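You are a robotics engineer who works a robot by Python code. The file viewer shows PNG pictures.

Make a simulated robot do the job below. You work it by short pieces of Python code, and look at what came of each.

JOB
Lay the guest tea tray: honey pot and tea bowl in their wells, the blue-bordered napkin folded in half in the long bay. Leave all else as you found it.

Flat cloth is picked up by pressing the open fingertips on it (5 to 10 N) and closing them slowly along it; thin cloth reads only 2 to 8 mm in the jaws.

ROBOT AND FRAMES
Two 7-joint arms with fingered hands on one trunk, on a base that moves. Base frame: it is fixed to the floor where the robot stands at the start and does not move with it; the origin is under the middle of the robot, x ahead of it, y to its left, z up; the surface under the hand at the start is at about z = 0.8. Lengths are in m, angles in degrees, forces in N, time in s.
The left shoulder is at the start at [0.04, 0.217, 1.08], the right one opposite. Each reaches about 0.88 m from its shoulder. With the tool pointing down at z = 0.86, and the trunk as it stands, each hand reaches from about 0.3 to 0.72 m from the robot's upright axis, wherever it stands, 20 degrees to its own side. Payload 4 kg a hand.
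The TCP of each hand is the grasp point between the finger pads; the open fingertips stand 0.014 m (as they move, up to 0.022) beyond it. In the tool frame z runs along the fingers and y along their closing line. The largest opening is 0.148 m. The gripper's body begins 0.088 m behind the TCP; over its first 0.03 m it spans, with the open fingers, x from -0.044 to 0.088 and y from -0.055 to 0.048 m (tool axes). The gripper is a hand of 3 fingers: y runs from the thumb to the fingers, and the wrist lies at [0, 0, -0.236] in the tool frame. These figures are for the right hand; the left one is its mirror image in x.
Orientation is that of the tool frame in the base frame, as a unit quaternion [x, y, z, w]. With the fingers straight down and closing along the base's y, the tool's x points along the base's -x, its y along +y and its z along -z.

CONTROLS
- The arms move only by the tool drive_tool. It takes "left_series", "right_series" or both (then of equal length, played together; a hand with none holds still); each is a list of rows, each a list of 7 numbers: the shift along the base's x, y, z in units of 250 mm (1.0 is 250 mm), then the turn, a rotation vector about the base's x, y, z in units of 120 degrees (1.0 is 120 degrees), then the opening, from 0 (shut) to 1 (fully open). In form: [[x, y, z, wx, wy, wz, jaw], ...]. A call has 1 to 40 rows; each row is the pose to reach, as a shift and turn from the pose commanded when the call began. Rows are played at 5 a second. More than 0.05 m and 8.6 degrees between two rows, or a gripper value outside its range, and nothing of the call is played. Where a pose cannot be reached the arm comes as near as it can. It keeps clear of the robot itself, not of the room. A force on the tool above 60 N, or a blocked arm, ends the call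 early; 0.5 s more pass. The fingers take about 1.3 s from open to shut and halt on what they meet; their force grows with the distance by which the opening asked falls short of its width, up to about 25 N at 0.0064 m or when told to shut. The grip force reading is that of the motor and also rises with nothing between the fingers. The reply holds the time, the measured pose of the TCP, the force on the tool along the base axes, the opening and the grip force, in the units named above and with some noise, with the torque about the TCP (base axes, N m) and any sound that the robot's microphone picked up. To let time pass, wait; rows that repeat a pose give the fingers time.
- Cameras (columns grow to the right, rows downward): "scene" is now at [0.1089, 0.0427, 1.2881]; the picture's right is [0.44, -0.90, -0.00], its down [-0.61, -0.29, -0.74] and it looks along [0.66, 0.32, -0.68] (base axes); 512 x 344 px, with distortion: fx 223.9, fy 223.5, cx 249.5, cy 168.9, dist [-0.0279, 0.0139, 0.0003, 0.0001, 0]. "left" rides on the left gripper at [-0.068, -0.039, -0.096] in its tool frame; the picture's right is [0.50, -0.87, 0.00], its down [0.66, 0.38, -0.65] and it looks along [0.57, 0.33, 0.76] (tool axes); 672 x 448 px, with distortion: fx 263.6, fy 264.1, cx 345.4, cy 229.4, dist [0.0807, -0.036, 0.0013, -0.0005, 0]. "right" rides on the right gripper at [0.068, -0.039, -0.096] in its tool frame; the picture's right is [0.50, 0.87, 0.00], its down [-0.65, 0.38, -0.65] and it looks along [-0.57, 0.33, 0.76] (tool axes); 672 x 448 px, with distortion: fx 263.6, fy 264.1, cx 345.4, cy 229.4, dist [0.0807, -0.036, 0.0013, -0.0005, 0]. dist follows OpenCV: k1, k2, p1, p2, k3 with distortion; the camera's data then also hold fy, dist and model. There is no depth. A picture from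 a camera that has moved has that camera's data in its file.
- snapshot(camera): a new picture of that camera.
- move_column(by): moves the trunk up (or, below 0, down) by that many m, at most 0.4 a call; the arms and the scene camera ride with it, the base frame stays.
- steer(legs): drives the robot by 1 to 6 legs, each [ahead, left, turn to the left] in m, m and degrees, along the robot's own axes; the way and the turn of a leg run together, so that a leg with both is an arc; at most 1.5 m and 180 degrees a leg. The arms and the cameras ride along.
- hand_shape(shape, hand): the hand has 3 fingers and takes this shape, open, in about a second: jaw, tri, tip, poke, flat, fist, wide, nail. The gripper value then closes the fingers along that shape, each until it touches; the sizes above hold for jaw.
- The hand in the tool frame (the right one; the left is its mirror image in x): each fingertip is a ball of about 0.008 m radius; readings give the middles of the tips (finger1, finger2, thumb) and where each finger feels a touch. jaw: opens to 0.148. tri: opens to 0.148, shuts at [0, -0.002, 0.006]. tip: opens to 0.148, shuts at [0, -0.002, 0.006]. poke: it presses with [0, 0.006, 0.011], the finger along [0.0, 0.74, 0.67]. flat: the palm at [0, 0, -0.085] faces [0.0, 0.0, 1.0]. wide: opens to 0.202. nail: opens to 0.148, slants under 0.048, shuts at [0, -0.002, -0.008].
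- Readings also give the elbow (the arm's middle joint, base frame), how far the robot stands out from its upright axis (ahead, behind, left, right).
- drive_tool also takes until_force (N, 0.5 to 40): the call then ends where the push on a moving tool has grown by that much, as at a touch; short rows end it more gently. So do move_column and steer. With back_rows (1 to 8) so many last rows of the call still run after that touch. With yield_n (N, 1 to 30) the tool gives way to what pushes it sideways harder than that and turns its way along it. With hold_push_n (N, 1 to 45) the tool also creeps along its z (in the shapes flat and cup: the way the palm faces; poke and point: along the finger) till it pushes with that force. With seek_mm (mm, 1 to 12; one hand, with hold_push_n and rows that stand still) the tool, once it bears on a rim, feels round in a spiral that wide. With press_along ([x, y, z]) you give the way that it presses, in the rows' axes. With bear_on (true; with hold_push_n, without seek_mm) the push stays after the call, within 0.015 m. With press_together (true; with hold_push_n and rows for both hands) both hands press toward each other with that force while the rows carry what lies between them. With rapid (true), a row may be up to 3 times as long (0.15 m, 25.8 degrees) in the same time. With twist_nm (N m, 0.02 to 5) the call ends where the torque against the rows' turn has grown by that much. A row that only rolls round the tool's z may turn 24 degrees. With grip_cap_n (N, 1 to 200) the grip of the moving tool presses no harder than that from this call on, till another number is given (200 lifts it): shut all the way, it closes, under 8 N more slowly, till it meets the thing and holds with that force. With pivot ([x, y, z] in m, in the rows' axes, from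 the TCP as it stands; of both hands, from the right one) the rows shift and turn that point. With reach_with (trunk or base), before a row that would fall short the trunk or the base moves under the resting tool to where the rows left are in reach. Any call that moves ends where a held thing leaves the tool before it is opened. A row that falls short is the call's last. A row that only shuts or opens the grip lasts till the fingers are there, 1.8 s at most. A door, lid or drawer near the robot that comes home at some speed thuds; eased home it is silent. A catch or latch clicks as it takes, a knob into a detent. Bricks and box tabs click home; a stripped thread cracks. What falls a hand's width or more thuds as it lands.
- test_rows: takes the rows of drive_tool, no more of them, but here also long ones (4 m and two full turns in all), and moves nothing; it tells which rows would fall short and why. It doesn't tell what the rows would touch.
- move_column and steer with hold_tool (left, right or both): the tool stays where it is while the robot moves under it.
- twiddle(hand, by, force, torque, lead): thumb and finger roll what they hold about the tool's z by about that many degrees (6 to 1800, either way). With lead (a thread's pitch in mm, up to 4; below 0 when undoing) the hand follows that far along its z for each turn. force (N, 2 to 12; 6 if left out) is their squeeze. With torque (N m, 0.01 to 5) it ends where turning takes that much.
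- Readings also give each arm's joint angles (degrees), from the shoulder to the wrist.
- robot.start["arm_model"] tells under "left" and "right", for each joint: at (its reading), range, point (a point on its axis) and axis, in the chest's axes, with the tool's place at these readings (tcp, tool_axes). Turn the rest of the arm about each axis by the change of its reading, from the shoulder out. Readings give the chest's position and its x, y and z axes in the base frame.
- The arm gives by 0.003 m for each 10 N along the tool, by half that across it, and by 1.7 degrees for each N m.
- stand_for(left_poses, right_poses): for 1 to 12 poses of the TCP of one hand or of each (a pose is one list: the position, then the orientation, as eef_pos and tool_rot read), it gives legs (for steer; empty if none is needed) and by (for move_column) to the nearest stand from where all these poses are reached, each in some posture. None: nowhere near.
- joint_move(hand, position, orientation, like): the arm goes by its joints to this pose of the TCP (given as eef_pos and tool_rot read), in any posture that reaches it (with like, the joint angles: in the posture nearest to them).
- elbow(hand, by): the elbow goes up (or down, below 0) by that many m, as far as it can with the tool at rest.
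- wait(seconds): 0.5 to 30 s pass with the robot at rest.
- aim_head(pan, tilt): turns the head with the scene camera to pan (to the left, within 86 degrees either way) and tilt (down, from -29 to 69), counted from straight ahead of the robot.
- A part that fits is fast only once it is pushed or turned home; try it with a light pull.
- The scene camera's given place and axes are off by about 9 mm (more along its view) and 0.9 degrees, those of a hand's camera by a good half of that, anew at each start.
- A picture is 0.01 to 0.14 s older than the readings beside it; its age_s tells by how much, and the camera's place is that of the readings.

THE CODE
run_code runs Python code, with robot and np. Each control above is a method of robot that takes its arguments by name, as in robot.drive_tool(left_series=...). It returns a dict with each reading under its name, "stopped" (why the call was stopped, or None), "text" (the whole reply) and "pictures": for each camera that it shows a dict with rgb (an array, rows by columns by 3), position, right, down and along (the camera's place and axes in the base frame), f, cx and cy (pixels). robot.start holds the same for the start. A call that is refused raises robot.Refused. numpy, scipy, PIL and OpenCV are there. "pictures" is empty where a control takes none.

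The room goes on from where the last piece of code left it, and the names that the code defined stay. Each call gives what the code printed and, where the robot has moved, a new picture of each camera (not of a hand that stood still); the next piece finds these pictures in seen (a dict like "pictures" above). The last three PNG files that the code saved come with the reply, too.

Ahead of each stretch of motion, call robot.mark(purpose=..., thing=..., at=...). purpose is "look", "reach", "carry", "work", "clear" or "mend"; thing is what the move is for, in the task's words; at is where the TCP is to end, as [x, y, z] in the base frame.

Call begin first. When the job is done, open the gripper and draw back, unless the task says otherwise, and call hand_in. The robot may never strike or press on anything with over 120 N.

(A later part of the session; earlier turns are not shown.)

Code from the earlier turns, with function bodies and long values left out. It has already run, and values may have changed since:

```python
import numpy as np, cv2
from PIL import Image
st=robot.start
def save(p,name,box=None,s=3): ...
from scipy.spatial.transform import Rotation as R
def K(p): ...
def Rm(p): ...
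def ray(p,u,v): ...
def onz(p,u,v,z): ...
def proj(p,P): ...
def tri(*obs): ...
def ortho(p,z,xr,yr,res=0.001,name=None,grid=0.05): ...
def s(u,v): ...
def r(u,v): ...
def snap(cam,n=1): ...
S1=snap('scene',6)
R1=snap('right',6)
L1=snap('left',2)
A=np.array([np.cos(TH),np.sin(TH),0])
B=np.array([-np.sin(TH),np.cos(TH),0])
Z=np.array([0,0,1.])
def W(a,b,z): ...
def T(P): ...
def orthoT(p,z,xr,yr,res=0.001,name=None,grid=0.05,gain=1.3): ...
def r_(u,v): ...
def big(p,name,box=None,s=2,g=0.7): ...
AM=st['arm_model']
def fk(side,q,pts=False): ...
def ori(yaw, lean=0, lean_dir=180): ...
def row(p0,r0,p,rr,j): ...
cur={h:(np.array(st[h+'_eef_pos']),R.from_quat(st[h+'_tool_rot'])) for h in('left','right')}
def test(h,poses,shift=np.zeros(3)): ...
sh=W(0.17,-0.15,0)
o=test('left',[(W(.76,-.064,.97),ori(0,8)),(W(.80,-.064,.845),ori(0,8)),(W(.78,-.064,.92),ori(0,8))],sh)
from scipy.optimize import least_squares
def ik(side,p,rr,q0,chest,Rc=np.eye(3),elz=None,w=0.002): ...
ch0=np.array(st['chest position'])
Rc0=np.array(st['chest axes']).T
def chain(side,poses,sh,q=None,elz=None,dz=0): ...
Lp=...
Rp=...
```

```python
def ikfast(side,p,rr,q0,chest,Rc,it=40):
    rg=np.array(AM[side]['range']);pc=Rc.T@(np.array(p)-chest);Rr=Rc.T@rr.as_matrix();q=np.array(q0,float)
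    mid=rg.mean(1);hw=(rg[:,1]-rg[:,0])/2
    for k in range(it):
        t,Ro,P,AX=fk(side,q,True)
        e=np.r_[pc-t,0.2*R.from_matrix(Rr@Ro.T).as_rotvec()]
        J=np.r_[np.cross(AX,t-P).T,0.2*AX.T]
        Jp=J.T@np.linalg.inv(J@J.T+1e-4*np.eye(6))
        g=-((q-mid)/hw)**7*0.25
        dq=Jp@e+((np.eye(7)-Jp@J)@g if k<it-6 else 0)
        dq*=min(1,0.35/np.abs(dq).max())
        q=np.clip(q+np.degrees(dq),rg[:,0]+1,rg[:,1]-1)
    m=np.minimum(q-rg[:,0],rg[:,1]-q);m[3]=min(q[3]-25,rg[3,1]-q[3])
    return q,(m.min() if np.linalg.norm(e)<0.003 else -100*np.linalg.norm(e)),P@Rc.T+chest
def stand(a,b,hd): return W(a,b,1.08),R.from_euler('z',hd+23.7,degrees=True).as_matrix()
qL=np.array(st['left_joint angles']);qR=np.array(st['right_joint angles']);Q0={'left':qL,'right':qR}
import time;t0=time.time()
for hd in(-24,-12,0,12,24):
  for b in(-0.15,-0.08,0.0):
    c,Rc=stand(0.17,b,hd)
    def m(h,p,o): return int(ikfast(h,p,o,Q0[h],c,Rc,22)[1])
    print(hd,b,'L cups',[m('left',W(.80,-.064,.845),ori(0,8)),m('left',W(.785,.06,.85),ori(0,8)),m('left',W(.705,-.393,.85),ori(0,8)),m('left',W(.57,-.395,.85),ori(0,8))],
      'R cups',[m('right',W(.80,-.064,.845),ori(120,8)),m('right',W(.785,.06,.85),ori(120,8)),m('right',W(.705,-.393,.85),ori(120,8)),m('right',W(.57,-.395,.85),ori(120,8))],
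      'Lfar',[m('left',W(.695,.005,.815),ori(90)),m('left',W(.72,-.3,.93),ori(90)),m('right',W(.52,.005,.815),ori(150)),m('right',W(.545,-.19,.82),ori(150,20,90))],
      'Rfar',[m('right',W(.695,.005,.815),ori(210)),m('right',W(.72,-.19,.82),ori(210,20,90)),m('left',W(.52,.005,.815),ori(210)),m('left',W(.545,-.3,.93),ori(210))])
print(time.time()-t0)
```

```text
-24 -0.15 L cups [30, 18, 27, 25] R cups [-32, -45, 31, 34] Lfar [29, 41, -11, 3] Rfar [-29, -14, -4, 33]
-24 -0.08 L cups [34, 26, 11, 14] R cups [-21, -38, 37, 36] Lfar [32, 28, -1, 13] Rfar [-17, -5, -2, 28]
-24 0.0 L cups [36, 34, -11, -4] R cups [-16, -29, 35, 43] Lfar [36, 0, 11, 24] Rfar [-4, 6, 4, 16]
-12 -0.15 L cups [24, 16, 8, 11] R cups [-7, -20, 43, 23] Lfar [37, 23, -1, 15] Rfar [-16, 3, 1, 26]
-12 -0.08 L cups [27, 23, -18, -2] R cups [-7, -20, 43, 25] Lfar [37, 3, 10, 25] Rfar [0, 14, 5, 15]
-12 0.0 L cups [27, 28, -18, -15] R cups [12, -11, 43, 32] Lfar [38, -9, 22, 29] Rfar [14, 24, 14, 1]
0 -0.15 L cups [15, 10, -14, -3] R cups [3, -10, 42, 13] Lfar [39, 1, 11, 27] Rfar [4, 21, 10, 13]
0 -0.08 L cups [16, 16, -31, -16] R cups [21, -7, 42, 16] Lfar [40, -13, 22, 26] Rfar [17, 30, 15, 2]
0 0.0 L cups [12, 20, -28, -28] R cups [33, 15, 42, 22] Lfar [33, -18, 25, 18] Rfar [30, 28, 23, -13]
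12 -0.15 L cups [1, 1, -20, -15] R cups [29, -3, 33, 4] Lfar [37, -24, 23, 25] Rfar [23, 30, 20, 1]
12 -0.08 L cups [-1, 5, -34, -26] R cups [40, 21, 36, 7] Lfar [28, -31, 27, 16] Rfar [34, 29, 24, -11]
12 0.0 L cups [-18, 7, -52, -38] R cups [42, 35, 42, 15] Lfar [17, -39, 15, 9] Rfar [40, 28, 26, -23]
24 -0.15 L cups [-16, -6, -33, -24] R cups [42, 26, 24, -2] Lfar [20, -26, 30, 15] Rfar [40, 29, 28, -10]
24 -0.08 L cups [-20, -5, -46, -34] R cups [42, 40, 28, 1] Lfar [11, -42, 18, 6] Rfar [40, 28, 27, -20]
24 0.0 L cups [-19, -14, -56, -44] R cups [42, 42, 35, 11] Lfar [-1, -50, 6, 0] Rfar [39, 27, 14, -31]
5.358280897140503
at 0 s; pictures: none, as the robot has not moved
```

```python
robot.mark(purpose='look',thing='wall above the tea tray',at=list(st['left_eef_pos']))
o=robot.aim_head(pan=8,tilt=24);print(o['text'])
S2=snap('scene',4);big(S2,'a.png',None,2.5)
```

```text
time_s: 1.2
left_eef_pos: [0.3794, 0.3547, 1.0318]
left_tool_rot: [0.0, 1.0, 0.0, -0.001]
left_ft_force: [-0.1, -0.7, 0.0]
left_wrist_torque: [0.01, -0.01, 0.02]
left_width: 0.148
left_finger_force: 0.1
left_shape: jaw
left_fingertips: [[-0.0713, 0.0401, 0.0058], [0.0707, 0.0413, 0.006], [0.0003, -0.0818, 0.0065]]
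left_joint angles: [112.5, 65.8, -80.7, 113.7, -128.7, 148.3, -97.4]
left_elbow: [0.2012, 0.5383, 1.1533]
right_eef_pos: [0.4526, 0.02, 1.0616]
right_tool_rot: [0.0, 1.0, -0.001, -0.002]
right_ft_force: [0.2, 0.4, 0.0]
right_wrist_torque: [0.02, -0.03, -0.02]
right_width: 0.148
right_finger_force: 0.0
right_shape: jaw
right_fingertips: [[0.0711, 0.0403, 0.0063], [-0.0712, 0.0408, 0.0062], [-0.0005, -0.082, 0.0062]]
right_joint angles: [118.6, 9.0, -90.3, 84.7, -102.6, 119.0, 126.9]
right_elbow: [0.3616, -0.2429, 1.2561]
trunk travel left (down, up): [-0.25, 0.256]
robot x, y, heading: [0.0026, 0.002, 0.1]
stands out: [0.535, 0.276, 0.61, 0.301]
chest position: [0.0042, 0.0015, 1.0802]
chest axes: [[1.0, 0.0, -0.0041], [0.0, 1.0, -0.0018], [0.0041, 0.0018, 1.0]]
head pan, tilt: [8.0, 24.0]
at 1 s; pictures: scene, a.png
```

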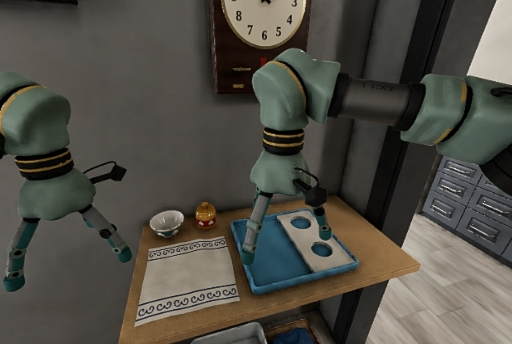

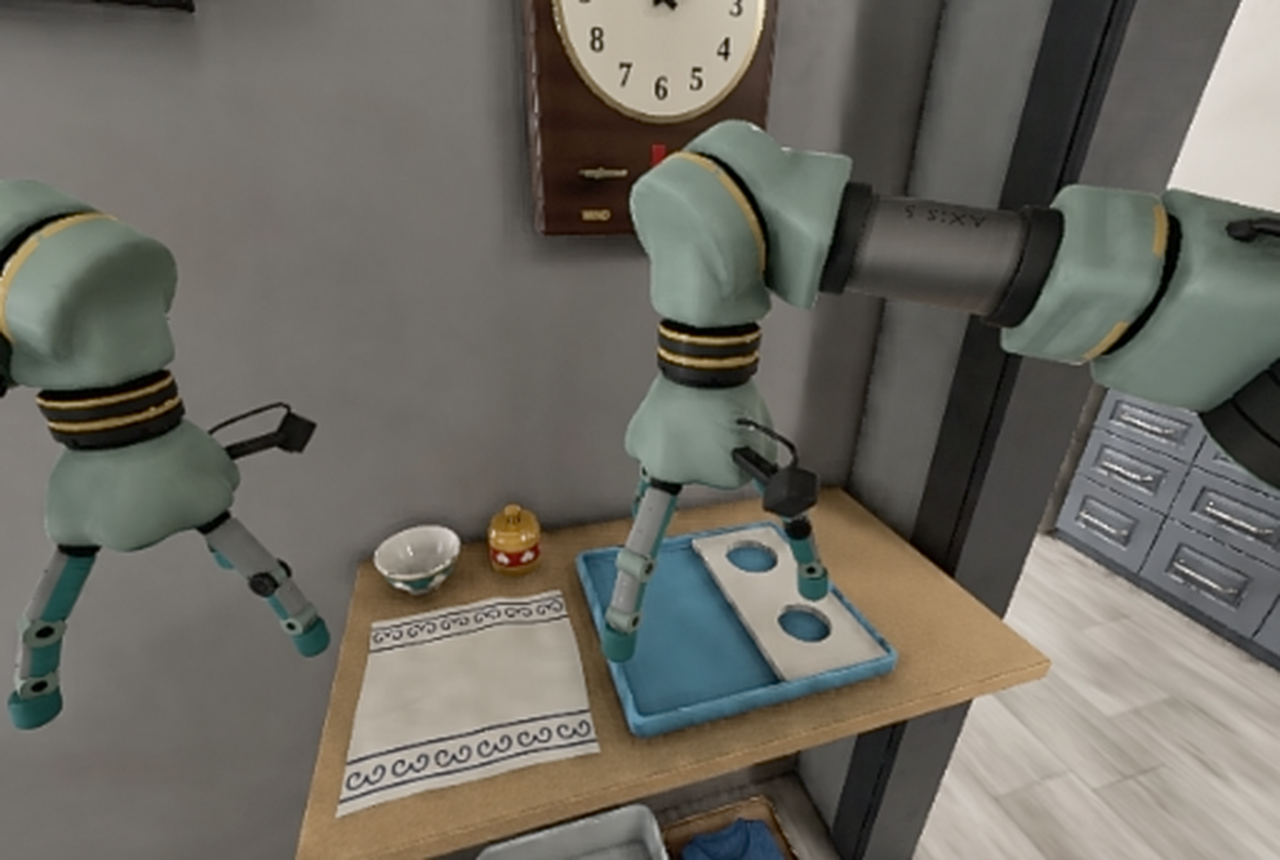

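```python
def onA(p,u,v,a):
    o_,d=ray(p,u,v);o_=T(o_);d=T(d);return o_+d*(a-o_[0])/d[0]
bk=onA(S2,533/2.5,228/2.5,0.87);o_,d=ray(S2,541/2.5,236/2.5);o_=T(o_);d=T(d);print('clock back',bk,'front',o_+d*(bk[1]-o_[1])/d[1])
last={}
def upd(o,show=('left','right')):
    global last
    last=o
    for h in('left','right'):
        cur[h]=(np.array(o[h+'_eef_pos']),R.from_quat(o[h+'_tool_rot']))
    print('t',o['time_s'],'stopped:',o['stopped'],'base',o['robot x, y, heading'],'chest',o['chest position'])
    for h in show:
        Mx=cur[h][1].as_matrix();y=T(Mx[:,1]);z=T(Mx[:,2])
        print(h,'T',T(cur[h][0]),'yaw %.1f'%np.degrees(np.arctan2(y[1],y[0])),'z',z.round(3),'F',o[h+'_ft_force'],'tq',o[h+'_wrist_torque'],'w',o[h+'_width'],'gf',o[h+'_finger_force'],'q',o[h+'_joint angles'],'elb',T(o[h+'_elbow']).round(3))
    known=set(st.keys())
    for k,v in o.items():
        if k not in known: print('  ',k,':',v)
sh=W(0.165,-0.15,0)
robot.mark(purpose='reach',thing='honey pot',at=list(cur['left'][0]+sh))
o=robot.steer(legs=[[float(sh[0]),float(sh[1]),0]]);upd(o)
o=robot.aim_head(pan=20,tilt=48);upd(o,())
print(o['stands out'])
S3=snap('scene',4);R3=snap('right',4);L3=snap('left',2);big(S3,'a.png',None,2.5)
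```

```text
clock back [ 0.87   -0.1272  1.254 ] front [ 0.7992 -0.1272  1.2512]
t 3.5 stopped: None base [0.2133, -0.0698, 0.2] chest [0.2165, -0.0673, 1.0783]
left T [0.656  0.0235 1.0316] yaw 66.4 z [-0.004  0.002 -1.   ] F [-0.5, 0.5, -0.3] tq [0.02, 0.01, 0.0] w 0.148 gf 0.2 q [112.5, 65.7, -80.8, 113.6, -128.7, 148.3, -97.4] elb [0.566 0.262 1.155]
right T [ 0.5886 -0.3145  1.0617] yaw 66.4 z [-0.004 -0.    -1.   ] F [-1.2, 1.0, 1.4] tq [-0.05, 0.03, 0.0] w 0.148 gf 0.1 q [118.5, 9.1, -90.3, 84.7, -102.6, 119.0, 126.8] elb [ 0.401 -0.517  1.256]
t 4.8 stopped: None base [0.2132, -0.0698, 0.2] chest [0.2149, -0.0675, 1.0801]
[0.536, 0.276, 0.61, 0.301]
at 5 s; pictures: scene, right, left, a.png
```

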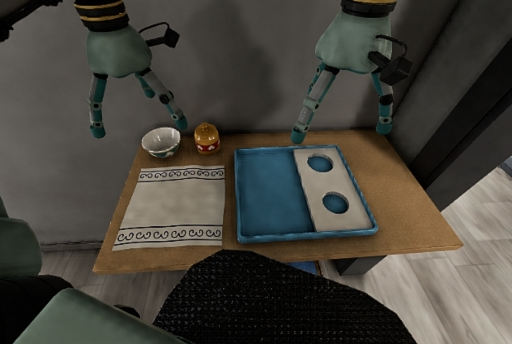

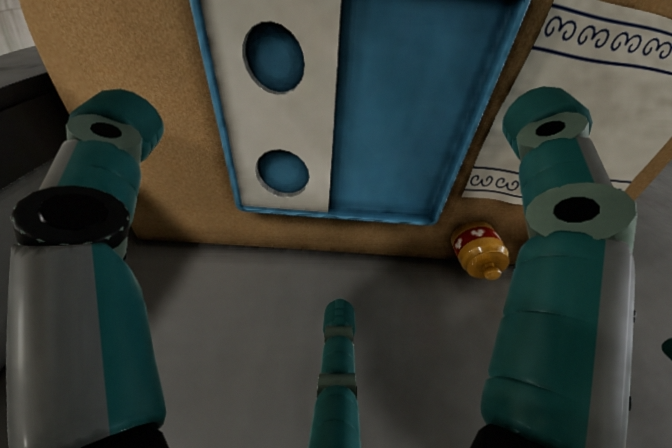

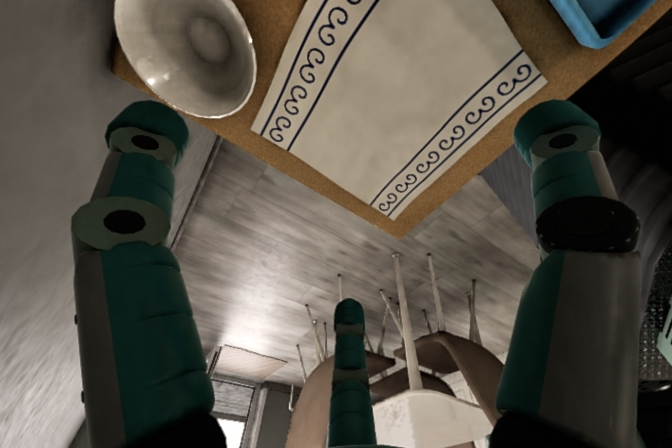

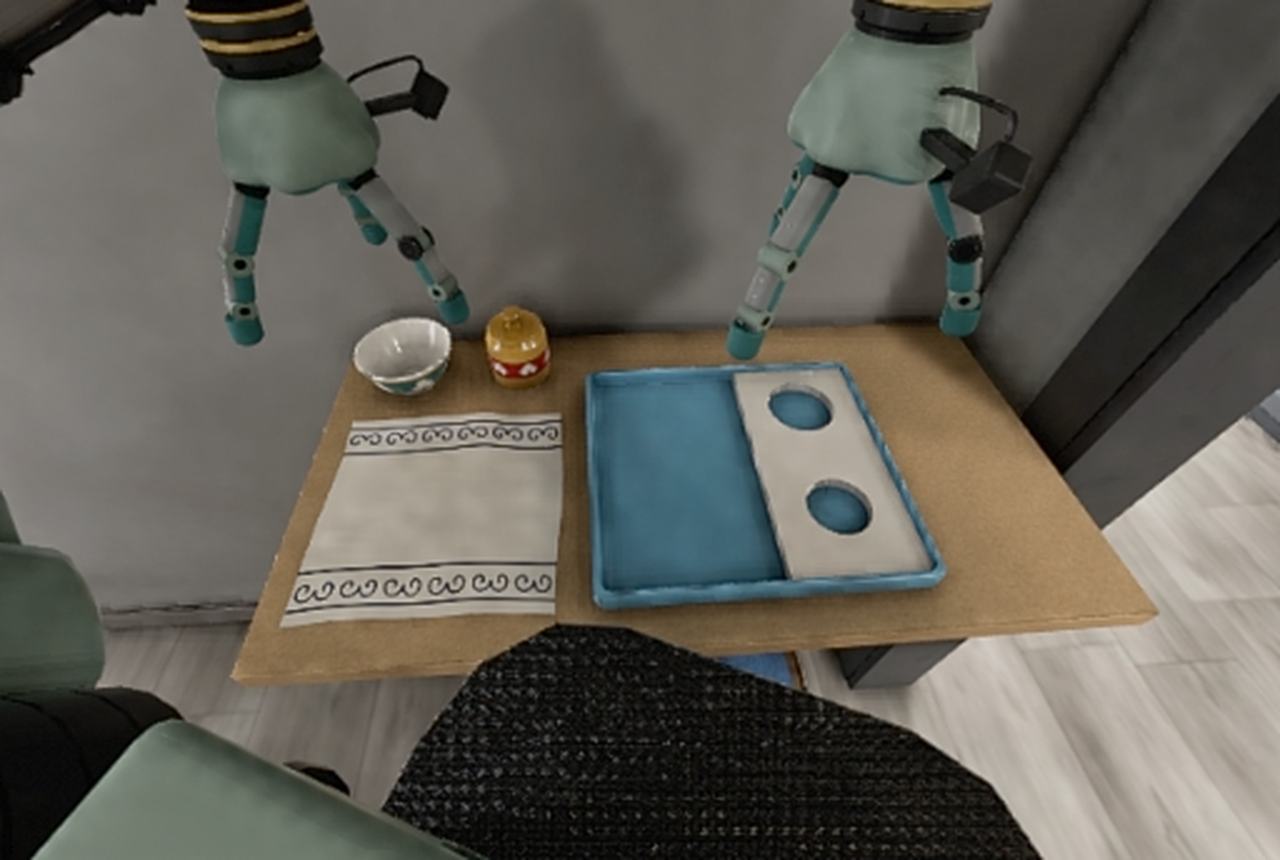

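```python
V={'S1':S1,'S2':S2,'S3':S3,'R1':R1,'R3':R3,'L1':L1,'L3':L3}
pts0={'nNR':(0.487,-0.113,.801),'nNL':(0.487,0.125,.801),'nFR':(0.726,-0.114,.801),'nFL':(0.727,0.124,.801),'iFL':(0.772,-0.325,.815),'tNL':(0.447,0.153,.8),'knob':(0.795,-0.066,0.89)}
def sheet(V,pts,name,hw=12,s=7):
    cols=len(V);rows=len(pts);im=Image.new('RGB',(cols*2*hw*s,rows*2*hw*s));org={}
    for i,(pn,P) in enumerate(pts.items()):
        for j,(vn,p) in enumerate(V.items()):
            uv=proj(p,W(*P))[0];h,w=p['rgb'].shape[:2]
            if not(0<=uv[0]<w and 0<=uv[1]<h): continue
            u0,v0=int(round(uv[0]))-hw,int(round(uv[1]))-hw;org[pn,vn]=(u0,v0,j*2*hw*s,i*2*hw*s)
            c=Image.fromarray((255*(p['rgb']/255.)**.7).astype(np.uint8)).crop((u0,v0,u0+2*hw,v0+2*hw)).resize((2*hw*s,2*hw*s),Image.BICUBIC)
            c=np.array(c);cv2.putText(c,pn+' '+vn,(2,12),0,.45,(255,255,0),1);cv2.rectangle(c,(0,0),(2*hw*s-1,2*hw*s-1),(0,0,0),1)
            x,y=(uv[0]-u0+.5)*s,(uv[1]-v0+.5)*s;cv2.circle(c,(int(x),int(y)),2,(255,0,0),-1)
            im.paste(Image.fromarray(c),(j*2*hw*s,i*2*hw*s))
    im.save(name);return org
org=sheet(V,pts0,'a.png')
orthoT(R3,0.815,(0.48,0.9),(-0.5,0.05),0.0005,'b.png');orthoT(S3,0.815,(0.48,0.9),(-0.5,0.15),0.0005,'c.png')
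```

```text
at 5 s; pictures: a.png, b.png, c.png
```

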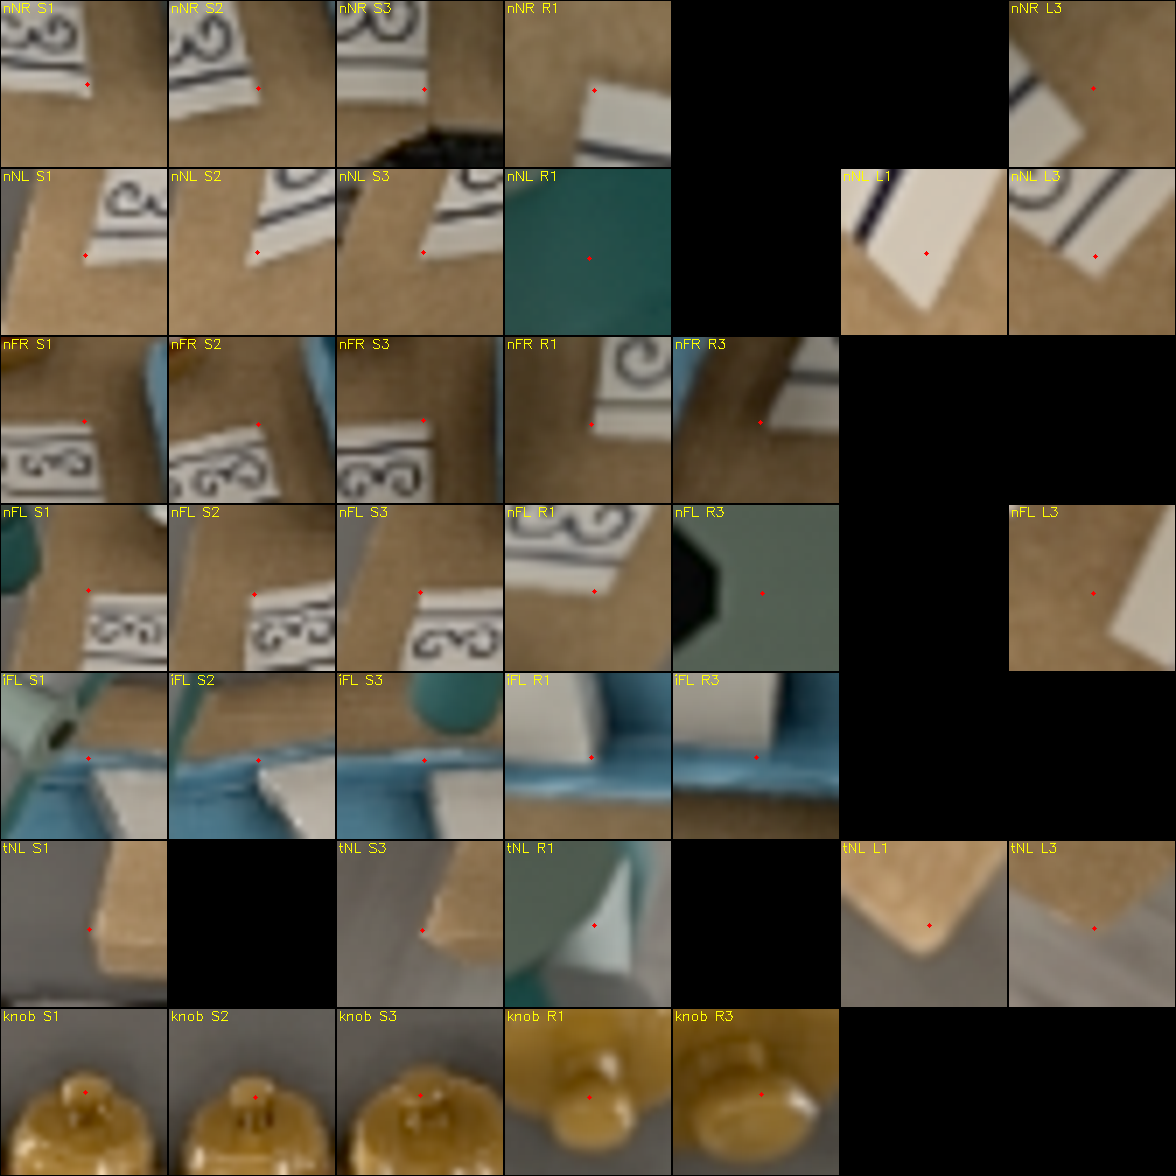

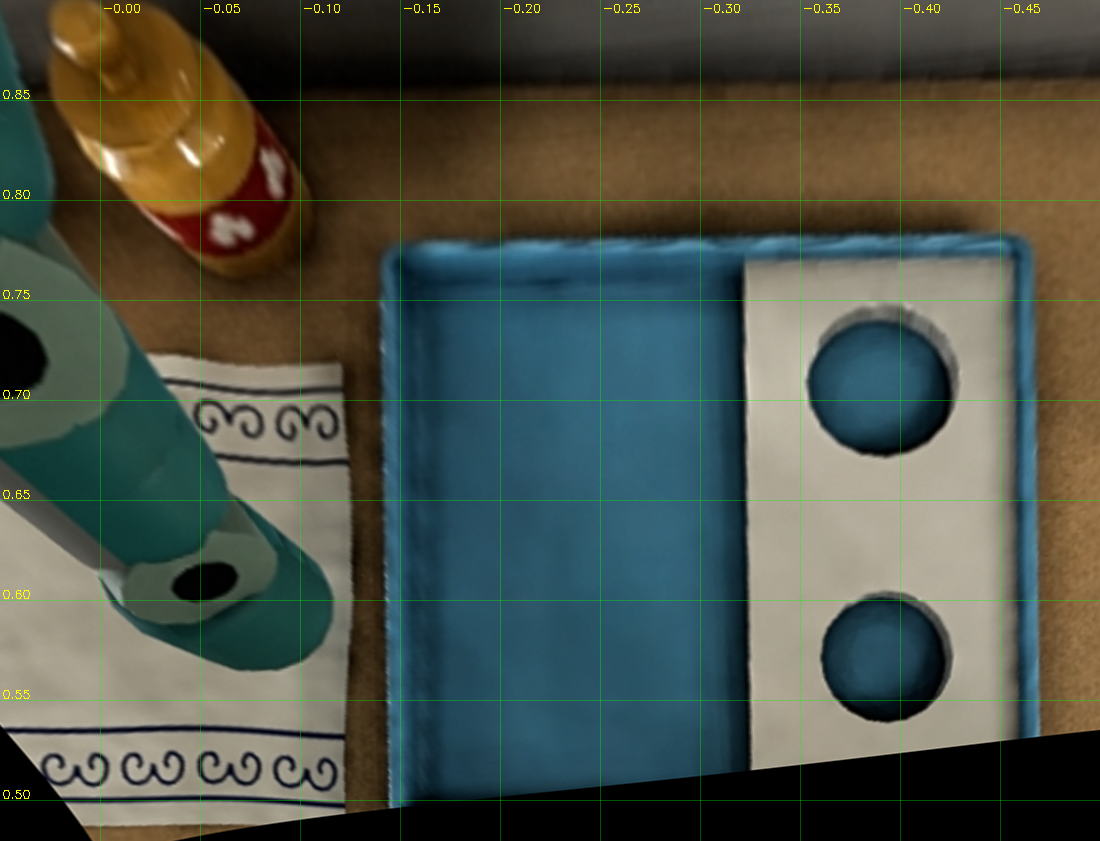

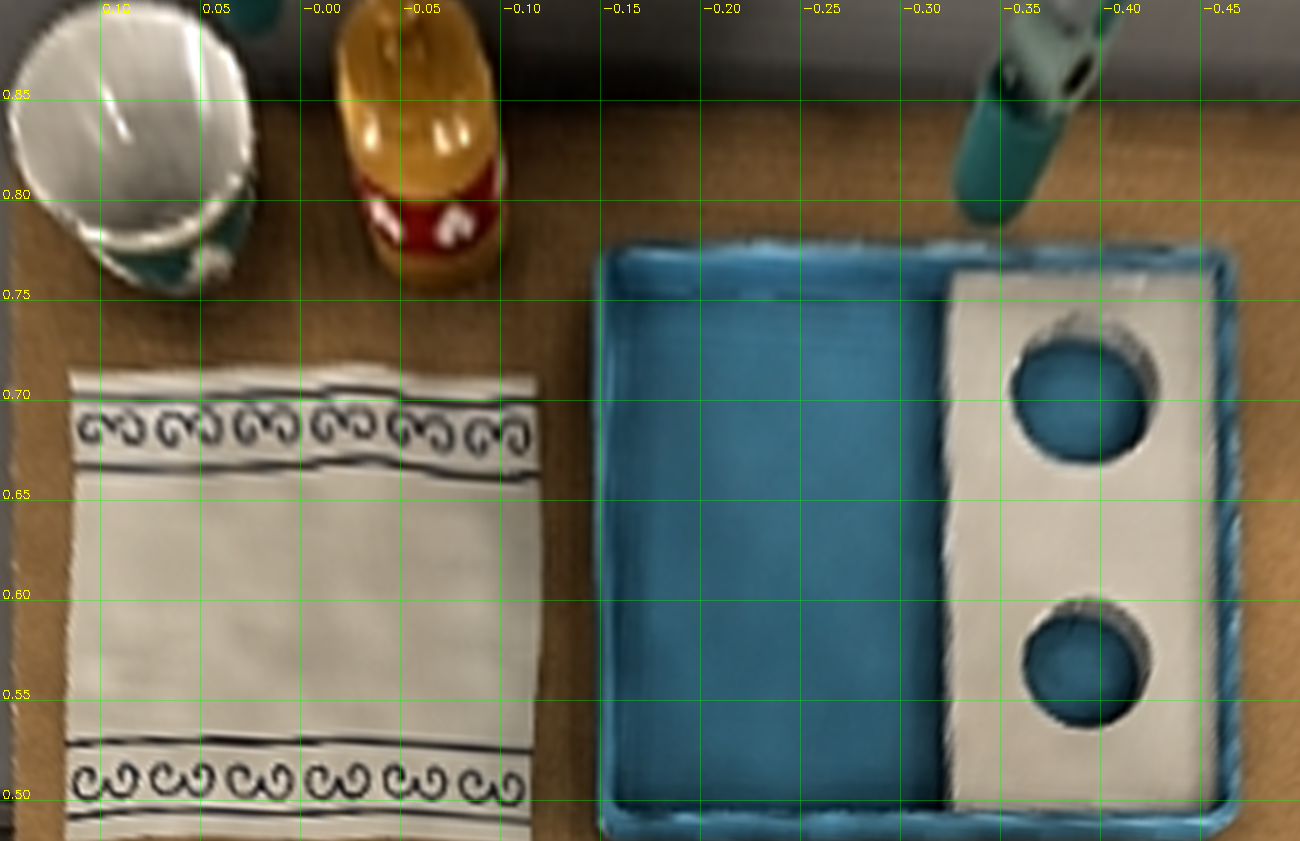

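```python
from scipy.interpolate import PchipInterpolator, CubicSpline
OBS=[]
def addobs(org,V,d,s=7):
    for pn,dd in d.items():
        for vn,(x,y) in dd.items():
            u0,v0,X0,Y0=org[pn,vn];OBS.append((pn,vn,u0+(x-X0+.5)/s-.5,v0+(y-Y0+.5)/s-.5))
addobs(org,V,{'nNR':dict(S1=(92,97),S2=(261,103),S3=(426,103),R1=(590,80),L3=(1085,132)),
'nNL':dict(S1=(83,265),S2=(246,267),S3=(420,260),L1=(927,315),L3=(1099,280)),
'nFR':dict(S1=(93,426),S2=(263,426),S3=(431,424),R1=(592,435),R3=(767,430)),
'nFL':dict(S1=(90,595),S2=(251,596),S3=(420,593),R1=(608,594),L3=(1108,633)),
'iFL':dict(S1=(94,771),S2=(259,768),S3=(428,768),R1=(594,764),R3=(772,747)),
'tNL':dict(S1=(91,938),S3=(420,936),L1=(924,958),L3=(1098,933)),
'knob':dict(S1=(87,1090),S2=(252,1091),S3=(424,1086),R1=(592,1120),R3=(756,1119))})
JAW={'left':1.0,'right':1.0}
CMD={h:cur[h] for h in cur}
def path(h,wps,n,ease=True,s_at=None):
    p0,r0=CMD[h]
    X=[np.r_[p0,0,0,0,JAW[h]]]
    for p,rr,j in wps:
        X.append(np.r_[p if p is not None else X[-1][:3],(rr*r0.inv()).as_rotvec() if rr is not None else X[-1][3:6],j if j is not None else X[-1][6]])
    X=np.array(X)
    d=np.sqrt((np.diff(X[:,:3],axis=0)**2).sum(1)+(0.15*np.linalg.norm(np.diff(X[:,3:6],axis=0),axis=1))**2)+1e-4
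    sp=np.r_[0,np.cumsum(d)]/d.sum() if s_at is None else np.r_[0,s_at]
    f=PchipInterpolator(sp,X,axis=0) if len(X)>2 else (lambda u:X[0]+np.outer(u,X[1]-X[0]))
    u=np.arange(1,n+1)/n
    if ease: u=0.25*u+0.75*(0.5-0.5*np.cos(np.pi*u))
    Y=f(u)
    rows=[list((y[:3]-p0)/0.25)+list(y[3:6]/np.radians(120))+[float(np.clip(y[6],0,1))] for y in Y]
    D=np.diff(np.vstack([X[0],Y]),axis=0)
    assert np.linalg.norm(D[:,:3],axis=1).max()<0.05 and np.degrees(np.linalg.norm(D[:,3:6],axis=1).max())<8.6,(np.linalg.norm(D[:,:3],axis=1).max(),np.degrees(np.linalg.norm(D[:,3:6],axis=1).max()))
    return [[float(v) for v in r_] for r_ in rows]
def go(left=None,right=None,check=True,**kw):
    ser={}
    if left is not None: ser['left_series']=left
    if right is not None: ser['right_series']=right
    if check:
        t=robot.test_rows(**ser)
        if 'every row is in reach' not in t['text']: print(t['text']);raise RuntimeError('not in reach')
    o=robot.drive_tool(**ser,**kw)
    upd(o,[k[:-7] for k in ser])
    for k,rows in ser.items():
        h=k[:-7];p0,r0=CMD[h];rw=np.array(rows[-1]);JAW[h]=rw[6]
        if o['stopped'] or kw.get('hold_push_n') or kw.get('yield_n'): CMD[h]=cur[h]
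        else: CMD[h]=(p0+rw[:3]*0.25,R.from_rotvec(rw[3:6]*np.radians(120))*r0)
        print('  err mm',(1000*T(cur[h][0]-CMD[h][0])).round(1),'deg',round(np.degrees((cur[h][1]*CMD[h][1].inv()).magnitude()),2))
    return o
OL=ori(0,7)
pre=W(.755,-.066,.945)
rl=path('left',[(pre,OL,0.76)],14);rr_=path('right',[(W(.36,-.56,1.0),ori(100),1.0)],14)
robot.mark(purpose='reach',thing='honey pot',at=list(pre))
o=go(rl,rr_)
S4=snap('scene',4);R4=snap('right',4);L4=snap('left',4)
```

```text
t 8.9 stopped: None base [0.2132, -0.0698, 0.2] chest [0.2157, -0.07, 1.0803]
left T [ 0.7522 -0.0676  0.9453] yaw 0.0 z [ 0.122 -0.001 -0.992] F [-0.9, 0.6, 0.4] tq [0.0, -0.01, -0.01] w 0.11 gf 0.2 q [103.2, 53.1, -90.0, 102.5, -127.0, 118.8, -147.3] elb [0.612 0.19  1.138]
right T [ 0.3572 -0.5606  1.0004] yaw 99.7 z [ 0.002  0.002 -1.   ] F [0.2, -0.6, 0.1] tq [-0.01, -0.02, 0.02] w 0.148 gf 0.2 q [124.4, 64.7, -98.0, 127.7, -106.9, 122.9, 78.1] elb [ 0.129 -0.715  1.182]
   left joints allow a turn about the tool's z of : [30.0, -340.0]
   right joints allow a turn about the tool's z of : [110.0, -250.0]
  err mm [-2.8 -1.6  0.3] deg 0.07
  err mm [-2.8 -0.6  0.4] deg 0.38
at 9 s; pictures: scene, right, left
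```

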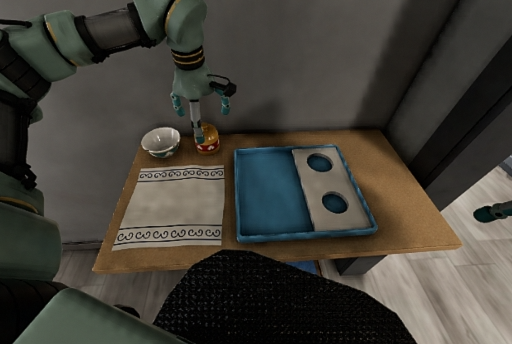

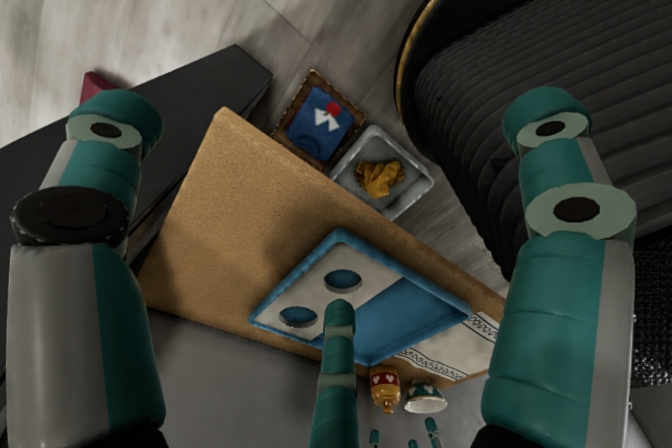

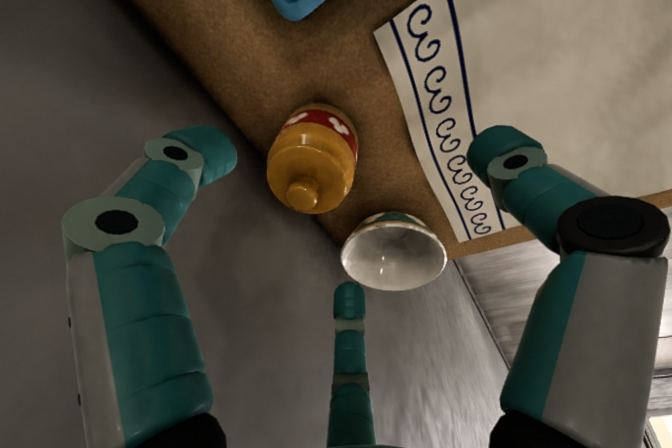

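```python
for h in cur: CMD[h]=cur[h]
V.update(S4=S4,R4=R4,L4=L4)
V2={'R4':R4,'L4':L4}
org2=sheet(V2,{k:pts0[k] for k in('nFR','nFL','knob','nNR')},'a.png',hw=20,s=7)
big(L4,'b.png',(240,80,480,310),5,0.65)
big(R4,'c.png',(230,210,510,430),5,0.65)
```

```text
at 9 s; pictures: a.png, b.png, c.png
```

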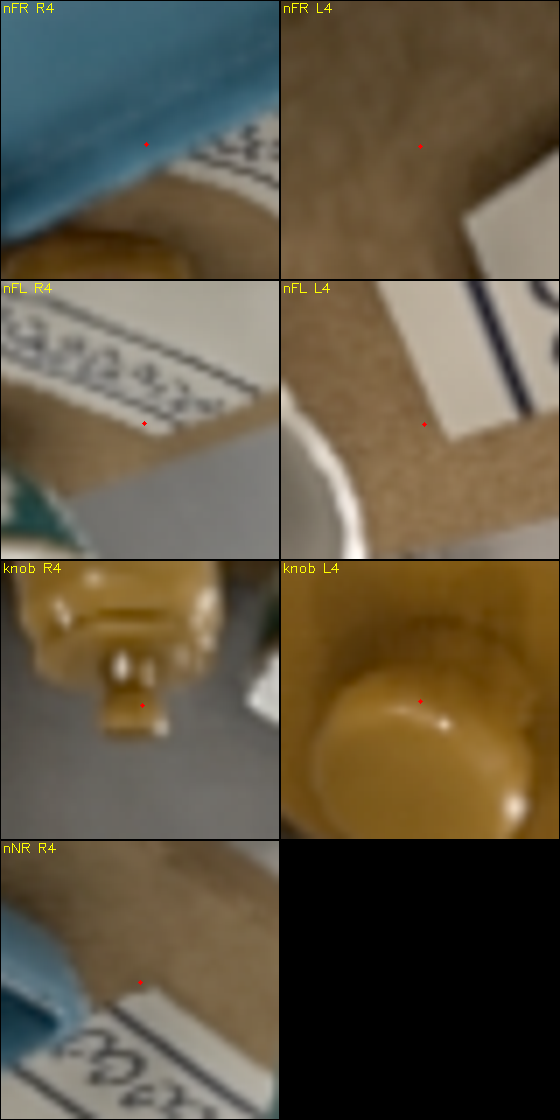

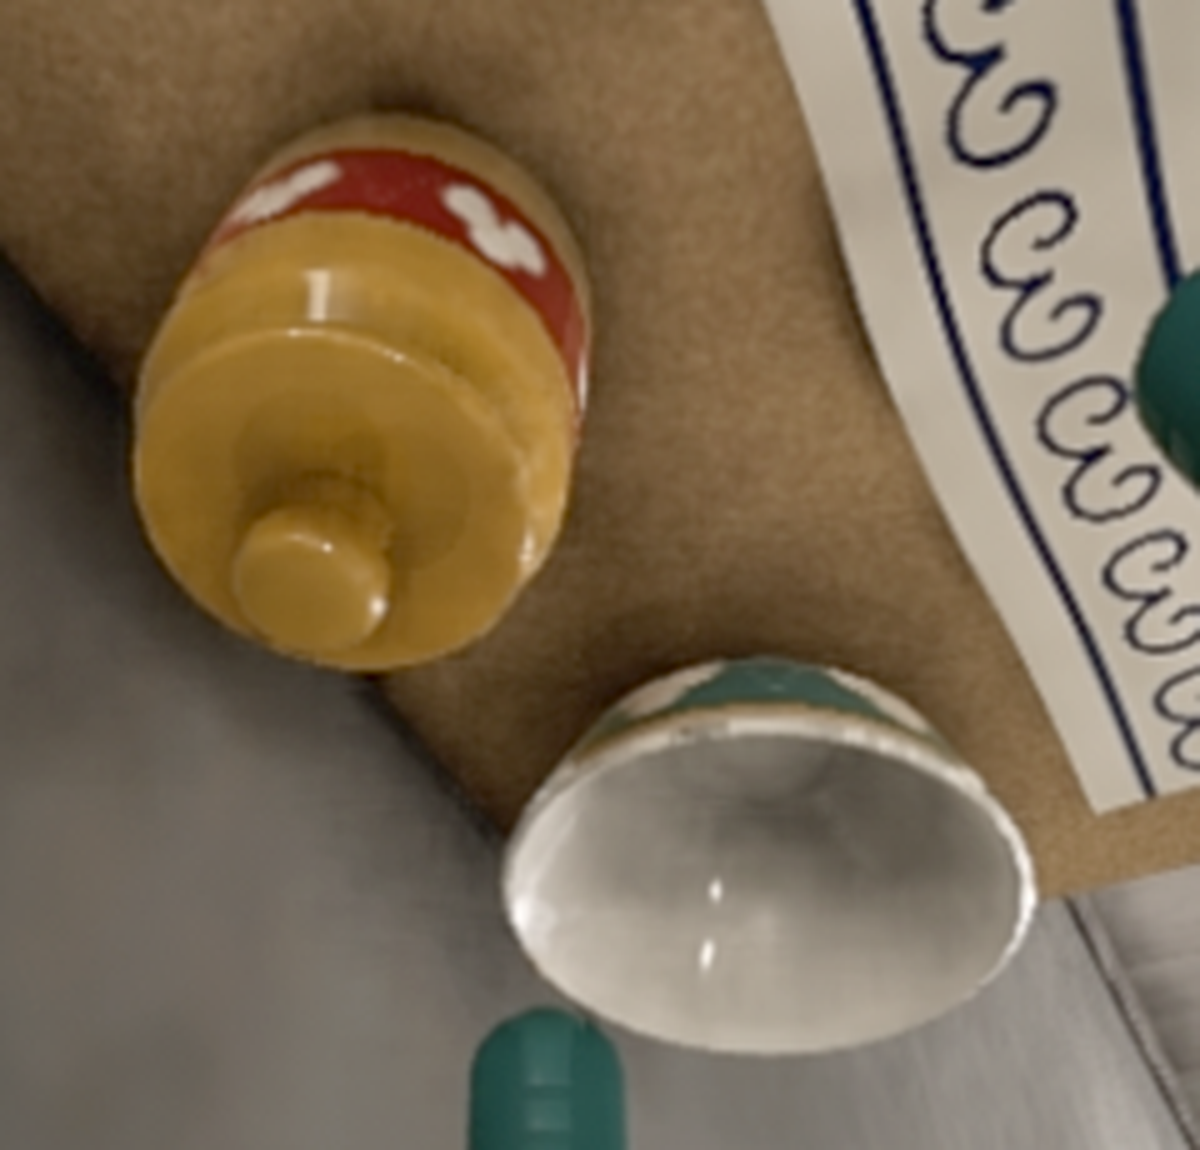

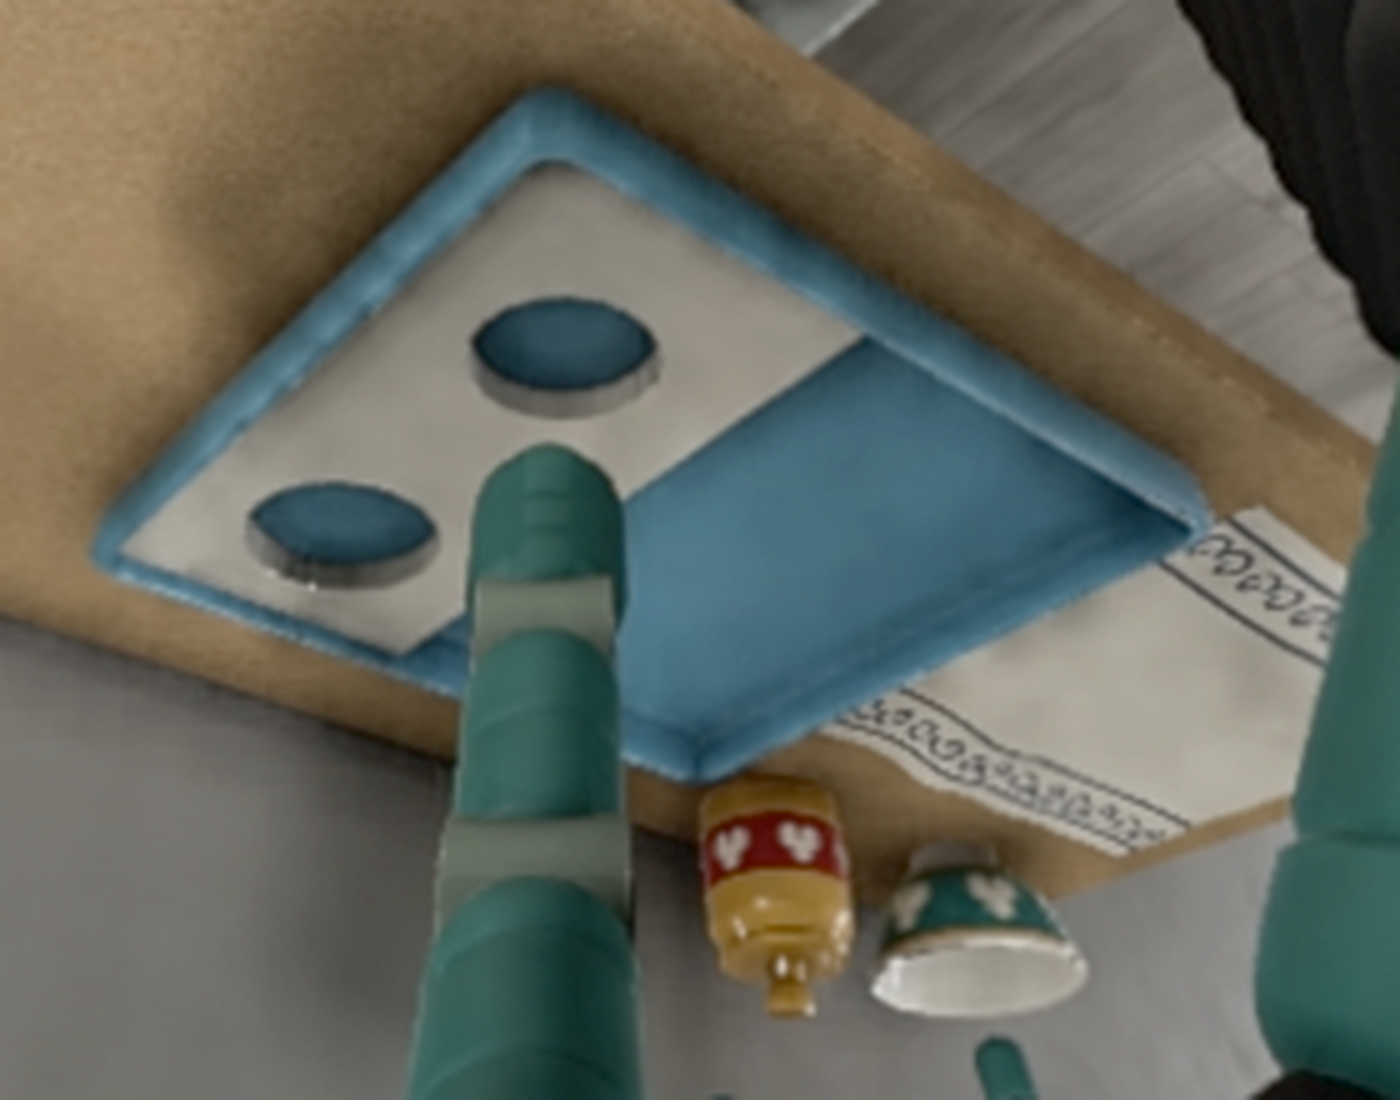

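```python
addobs(org2,V2,{'nFR':dict(L4=(463,219)),'nFL':dict(R4=(160,437),L4=(451,442)),'knob':dict(R4=(134,722),L4=(421,765)),'nNR':dict(R4=(156,987))})
OBS.append(('iFL','R4',230+403.5/5-.5,210+654.5/5-.5))
def corr(p,e):
    q=dict(p);M=Rm(p);q['position']=np.array(p['position'])+M.T@e[:3]
    M2=R.from_rotvec(e[3:6]).as_matrix()@M;q['right'],q['down'],q['along']=M2;return q
CIRC=[]  # (name, view, uv array)
circ0={}
def BA(verbose=True):
    global E,PT,CI
    names=sorted({o[0] for o in OBS});cn=sorted({c[0] for c in CIRC})
    x0=np.r_[np.zeros(18),np.concatenate([pts0[n] for n in names]),np.concatenate([circ0[n] for n in cn]) if cn else []]
    def unpack(x):
        E={'S':x[:6],'L':x[6:12],'R':x[12:18]};k=18+3*len(names)
        return E,{n:x[18+3*i:21+3*i] for i,n in enumerate(names)},{n:x[k+4*i:k+4*i+4] for i,n in enumerate(cn)}
    ang=np.linspace(0,2*np.pi,361)
    def f(x):
        E,P,C=unpack(x);res=[];VC={k:corr(v,E[k[0]]) for k,v in V.items()}
        for pn,vn,u,v in OBS: res+=list((proj(VC[vn],W(*P[pn]))[0]-[u,v])/(1.5 if pn in('knob','tNL') else 0.6))
        for n,vn,uv in CIRC:
            c=C[n];Pw=W(*c[:3])+c[3]*(np.outer(np.cos(ang),A)+np.outer(np.sin(ang),B));q=proj(VC[vn],Pw)
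            for w in uv:
                i=np.argmin(((q[:-1]-w)**2).sum(1));t=q[i+1]-q[i];t/=np.linalg.norm(t);d=w-q[i]
                res.append((t[0]*d[1]-t[1]*d[0])/(0.5*np.sqrt(len(uv)/6)))
        res+=list(E['S'][:3]/[.005,.005,.008])+list(E['S'][3:]/np.radians(.6))
        for k in'LR': res+=list(E[k][:3]/[.003,.003,.004])+list(E[k][3:]/np.radians(.35))
        return np.array(res)
    o=least_squares(f,x0,x_scale=0.003,loss='soft_l1');E,PT,CI=unpack(o.x)
    if verbose:
        print('rms',np.sqrt(np.mean(o.fun**2)))
        for k in E: print(k,(E[k][:3]*1000).round(1),np.degrees(E[k][3:]).round(2))
        for n in PT: print(n,PT[n])
        for n in CI: print(n,CI[n])
        print([(a[0],a[1],(o.fun[2*i:2*i+2]).round(1).tolist()) for i,a in enumerate(OBS) if np.abs(o.fun[2*i:2*i+2]).max()>1.8])
BA()
def C(p,k): return corr(p,E[k])
ims=[orthoT(C(V[k],k[0]),0.815,(0.52,0.78),(-0.46,-0.32),0.0005,grid=0.02) for k in('S3','R1','R3','R4')]
Image.fromarray(np.hstack(ims)).save('a.png')
ims=[orthoT(C(V[k],k[0]),0.855,(0.71,0.87),(-0.02,0.14),0.0005,grid=0.02,gain=1.1) for k in('S1','S3','R1','R4','L3','L4')]
Image.fromarray(np.vstack([np.hstack(ims[:3]),np.hstack(ims[3:])])).save('b.png')
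```

```text
rms 0.4052296520363812
S [-3.9 -1.   0.4] [-0.08  0.18  0.36]
L [-2.4 -0.3 -2.7] [-0.04  0.08 -0.1 ]
R [4.6 0.  2.6] [-0.21  0.1  -0.32]
iFL [ 0.7636 -0.3175  0.8194]
knob [ 0.8029 -0.0611  0.8887]
nFL [0.7259 0.1293 0.8013]
nFR [ 0.7257 -0.11    0.8024]
nNL [0.4846 0.1304 0.8004]
nNR [ 0.484  -0.1096  0.8011]
tNL [0.446  0.1575 0.7973]
[]
at 9 s; pictures: a.png, b.png
```

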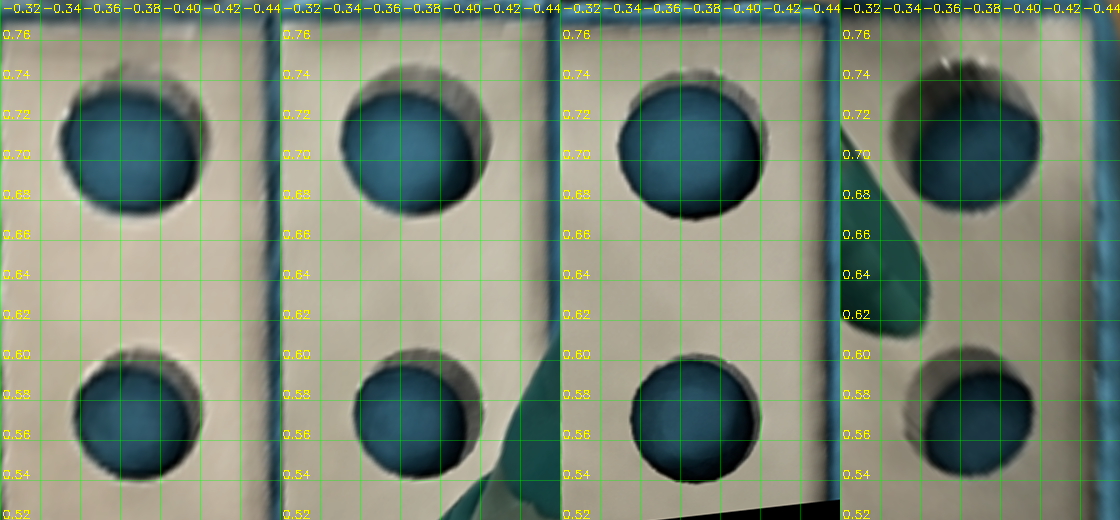

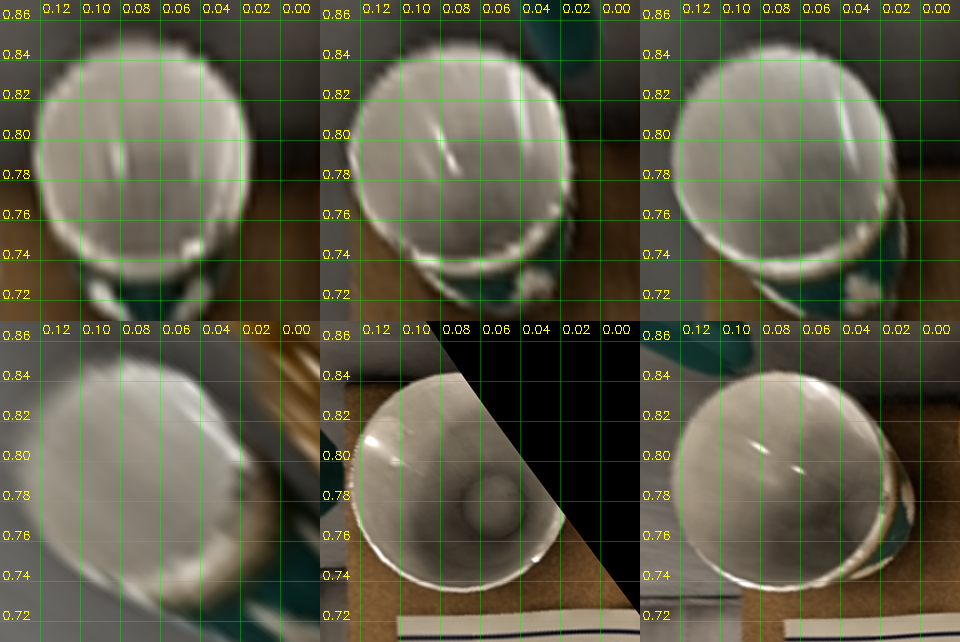

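```python
from scipy.ndimage import map_coordinates, gaussian_filter1d
def edgepts(vn,c,sign,angs,rng=0.006,thr=0,mode='max'):
    p=C(V[vn],vn[0]);g=p['rgb'][...,0].astype(float);out=[]
    rs=np.arange(-rng,rng,0.0002)
    for a in np.radians(angs):
        d=np.cos(a)*A+np.sin(a)*B;uv=proj(p,W(*c[:3])+np.outer(c[3]+rs,d))
        if uv.min()<2 or uv[:,0].max()>g.shape[1]-3 or uv[:,1].max()>g.shape[0]-3: continue
        pr=map_coordinates(g,[uv[:,1],uv[:,0]],order=3);gr=sign*gaussian_filter1d(pr,2.5,order=1)
        pk=[i for i in range(2,len(rs)-2) if gr[i]>=gr[i-1] and gr[i]>gr[i+1] and gr[i]>0.3*gr.max()]
        if not pk: continue
        i=pk[-1] if mode=='outer' else int(np.argmax(gr))
        out.append(uv[i])
    return np.array(out)
circ0={'wfar':(0.709,-0.386,0.818,0.0372),'wnear':(0.572,-0.387,0.818,0.0325),'brim':(0.79,0.069,0.856,0.0545)}
CIRC=[]
for vn in('S1','S3','R1','R3','R4'):
    for n in('wfar','wnear'): CIRC.append((n,vn,edgepts(vn,circ0[n],1,range(0,360,20),0.0055,mode='outer')))
for vn in('S3','R1','L3','L4'): CIRC.append(('brim',vn,edgepts(vn,circ0['brim'],-1,range(0,360,20) if vn[0]=='L' else range(-60,120,20),0.005)))
BA()
def circ(p,c,n=60): 
    a=np.linspace(0,2*np.pi,n);return proj(p,W(*c[:3])+c[3]*(np.outer(np.cos(a),A)+np.outer(np.sin(a),B)))
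def overlay(p,curves,box,s,g=0.65):
    im=np.array(Image.fromarray((255*(p['rgb']/255.)**g).astype(np.uint8)).crop(box).resize((int((box[2]-box[0])*s),int((box[3]-box[1])*s)),Image.BICUBIC))
    for uv in curves:
        q=((uv-[box[0],box[1]]+.5)*s*16).astype(np.int32);cv2.polylines(im,[q],False,(0,255,0),1,cv2.LINE_AA,4)
    return im
k=PT['knob'];prof=[(0.801,0.031),(0.812,0.033),(0.838,0.034),(0.853,0.033),(0.87,0.028),(0.893,0.009)]
ims=[]
for vn,hw in(('L4',70),('R3',45),('R4',30),('S3',22)):
    p=C(V[vn],vn[0]);u,v=proj(p,W(k[0],k[1],0.85))[0].astype(int)
    ims.append(overlay(p,[circ(p,(k[0],k[1],z,r_)) for z,r_ in prof],(u-hw,v-hw,u+hw,v+hw),300/hw)[:598,:598])
Image.fromarray(np.vstack([np.hstack(ims[:2]),np.hstack(ims[2:])])).save('a.png')
ims=[orthoT(C(V[k_],k_[0]),0.8,(0.70,0.92),(-0.2,0.2),0.0007,grid=0.02,gain=1.8) for k_ in('L4','R3','S3','R1')]
Image.fromarray(np.vstack([np.hstack(ims[:2]),np.hstack(ims[2:])])).save('b.png')
```

```text
rms 0.3878799026402404
S [-5.4 -0.7  1.3] [-0.02  0.1   0.41]
L [-1.7  0.3 -2.7] [-0.12  0.25 -0.14]
R [ 5.  -0.1  3.1] [-0.26  0.08 -0.38]
iFL [ 0.7636 -0.317   0.8183]
knob [ 0.8036 -0.0602  0.8875]
nFL [0.7262 0.13   0.8004]
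nFR [ 0.7256 -0.1095  0.8017]
nNL [0.4844 0.1306 0.7998]
nNR [ 0.4837 -0.1092  0.8008]
tNL [0.4457 0.1578 0.7965]
brim [0.7899 0.07   0.8544 0.0553]
wfar [ 0.7057 -0.385   0.8177  0.0371]
wnear [ 0.5702 -0.3863  0.8179  0.0321]
[]
at 9 s; pictures: a.png, b.png
```

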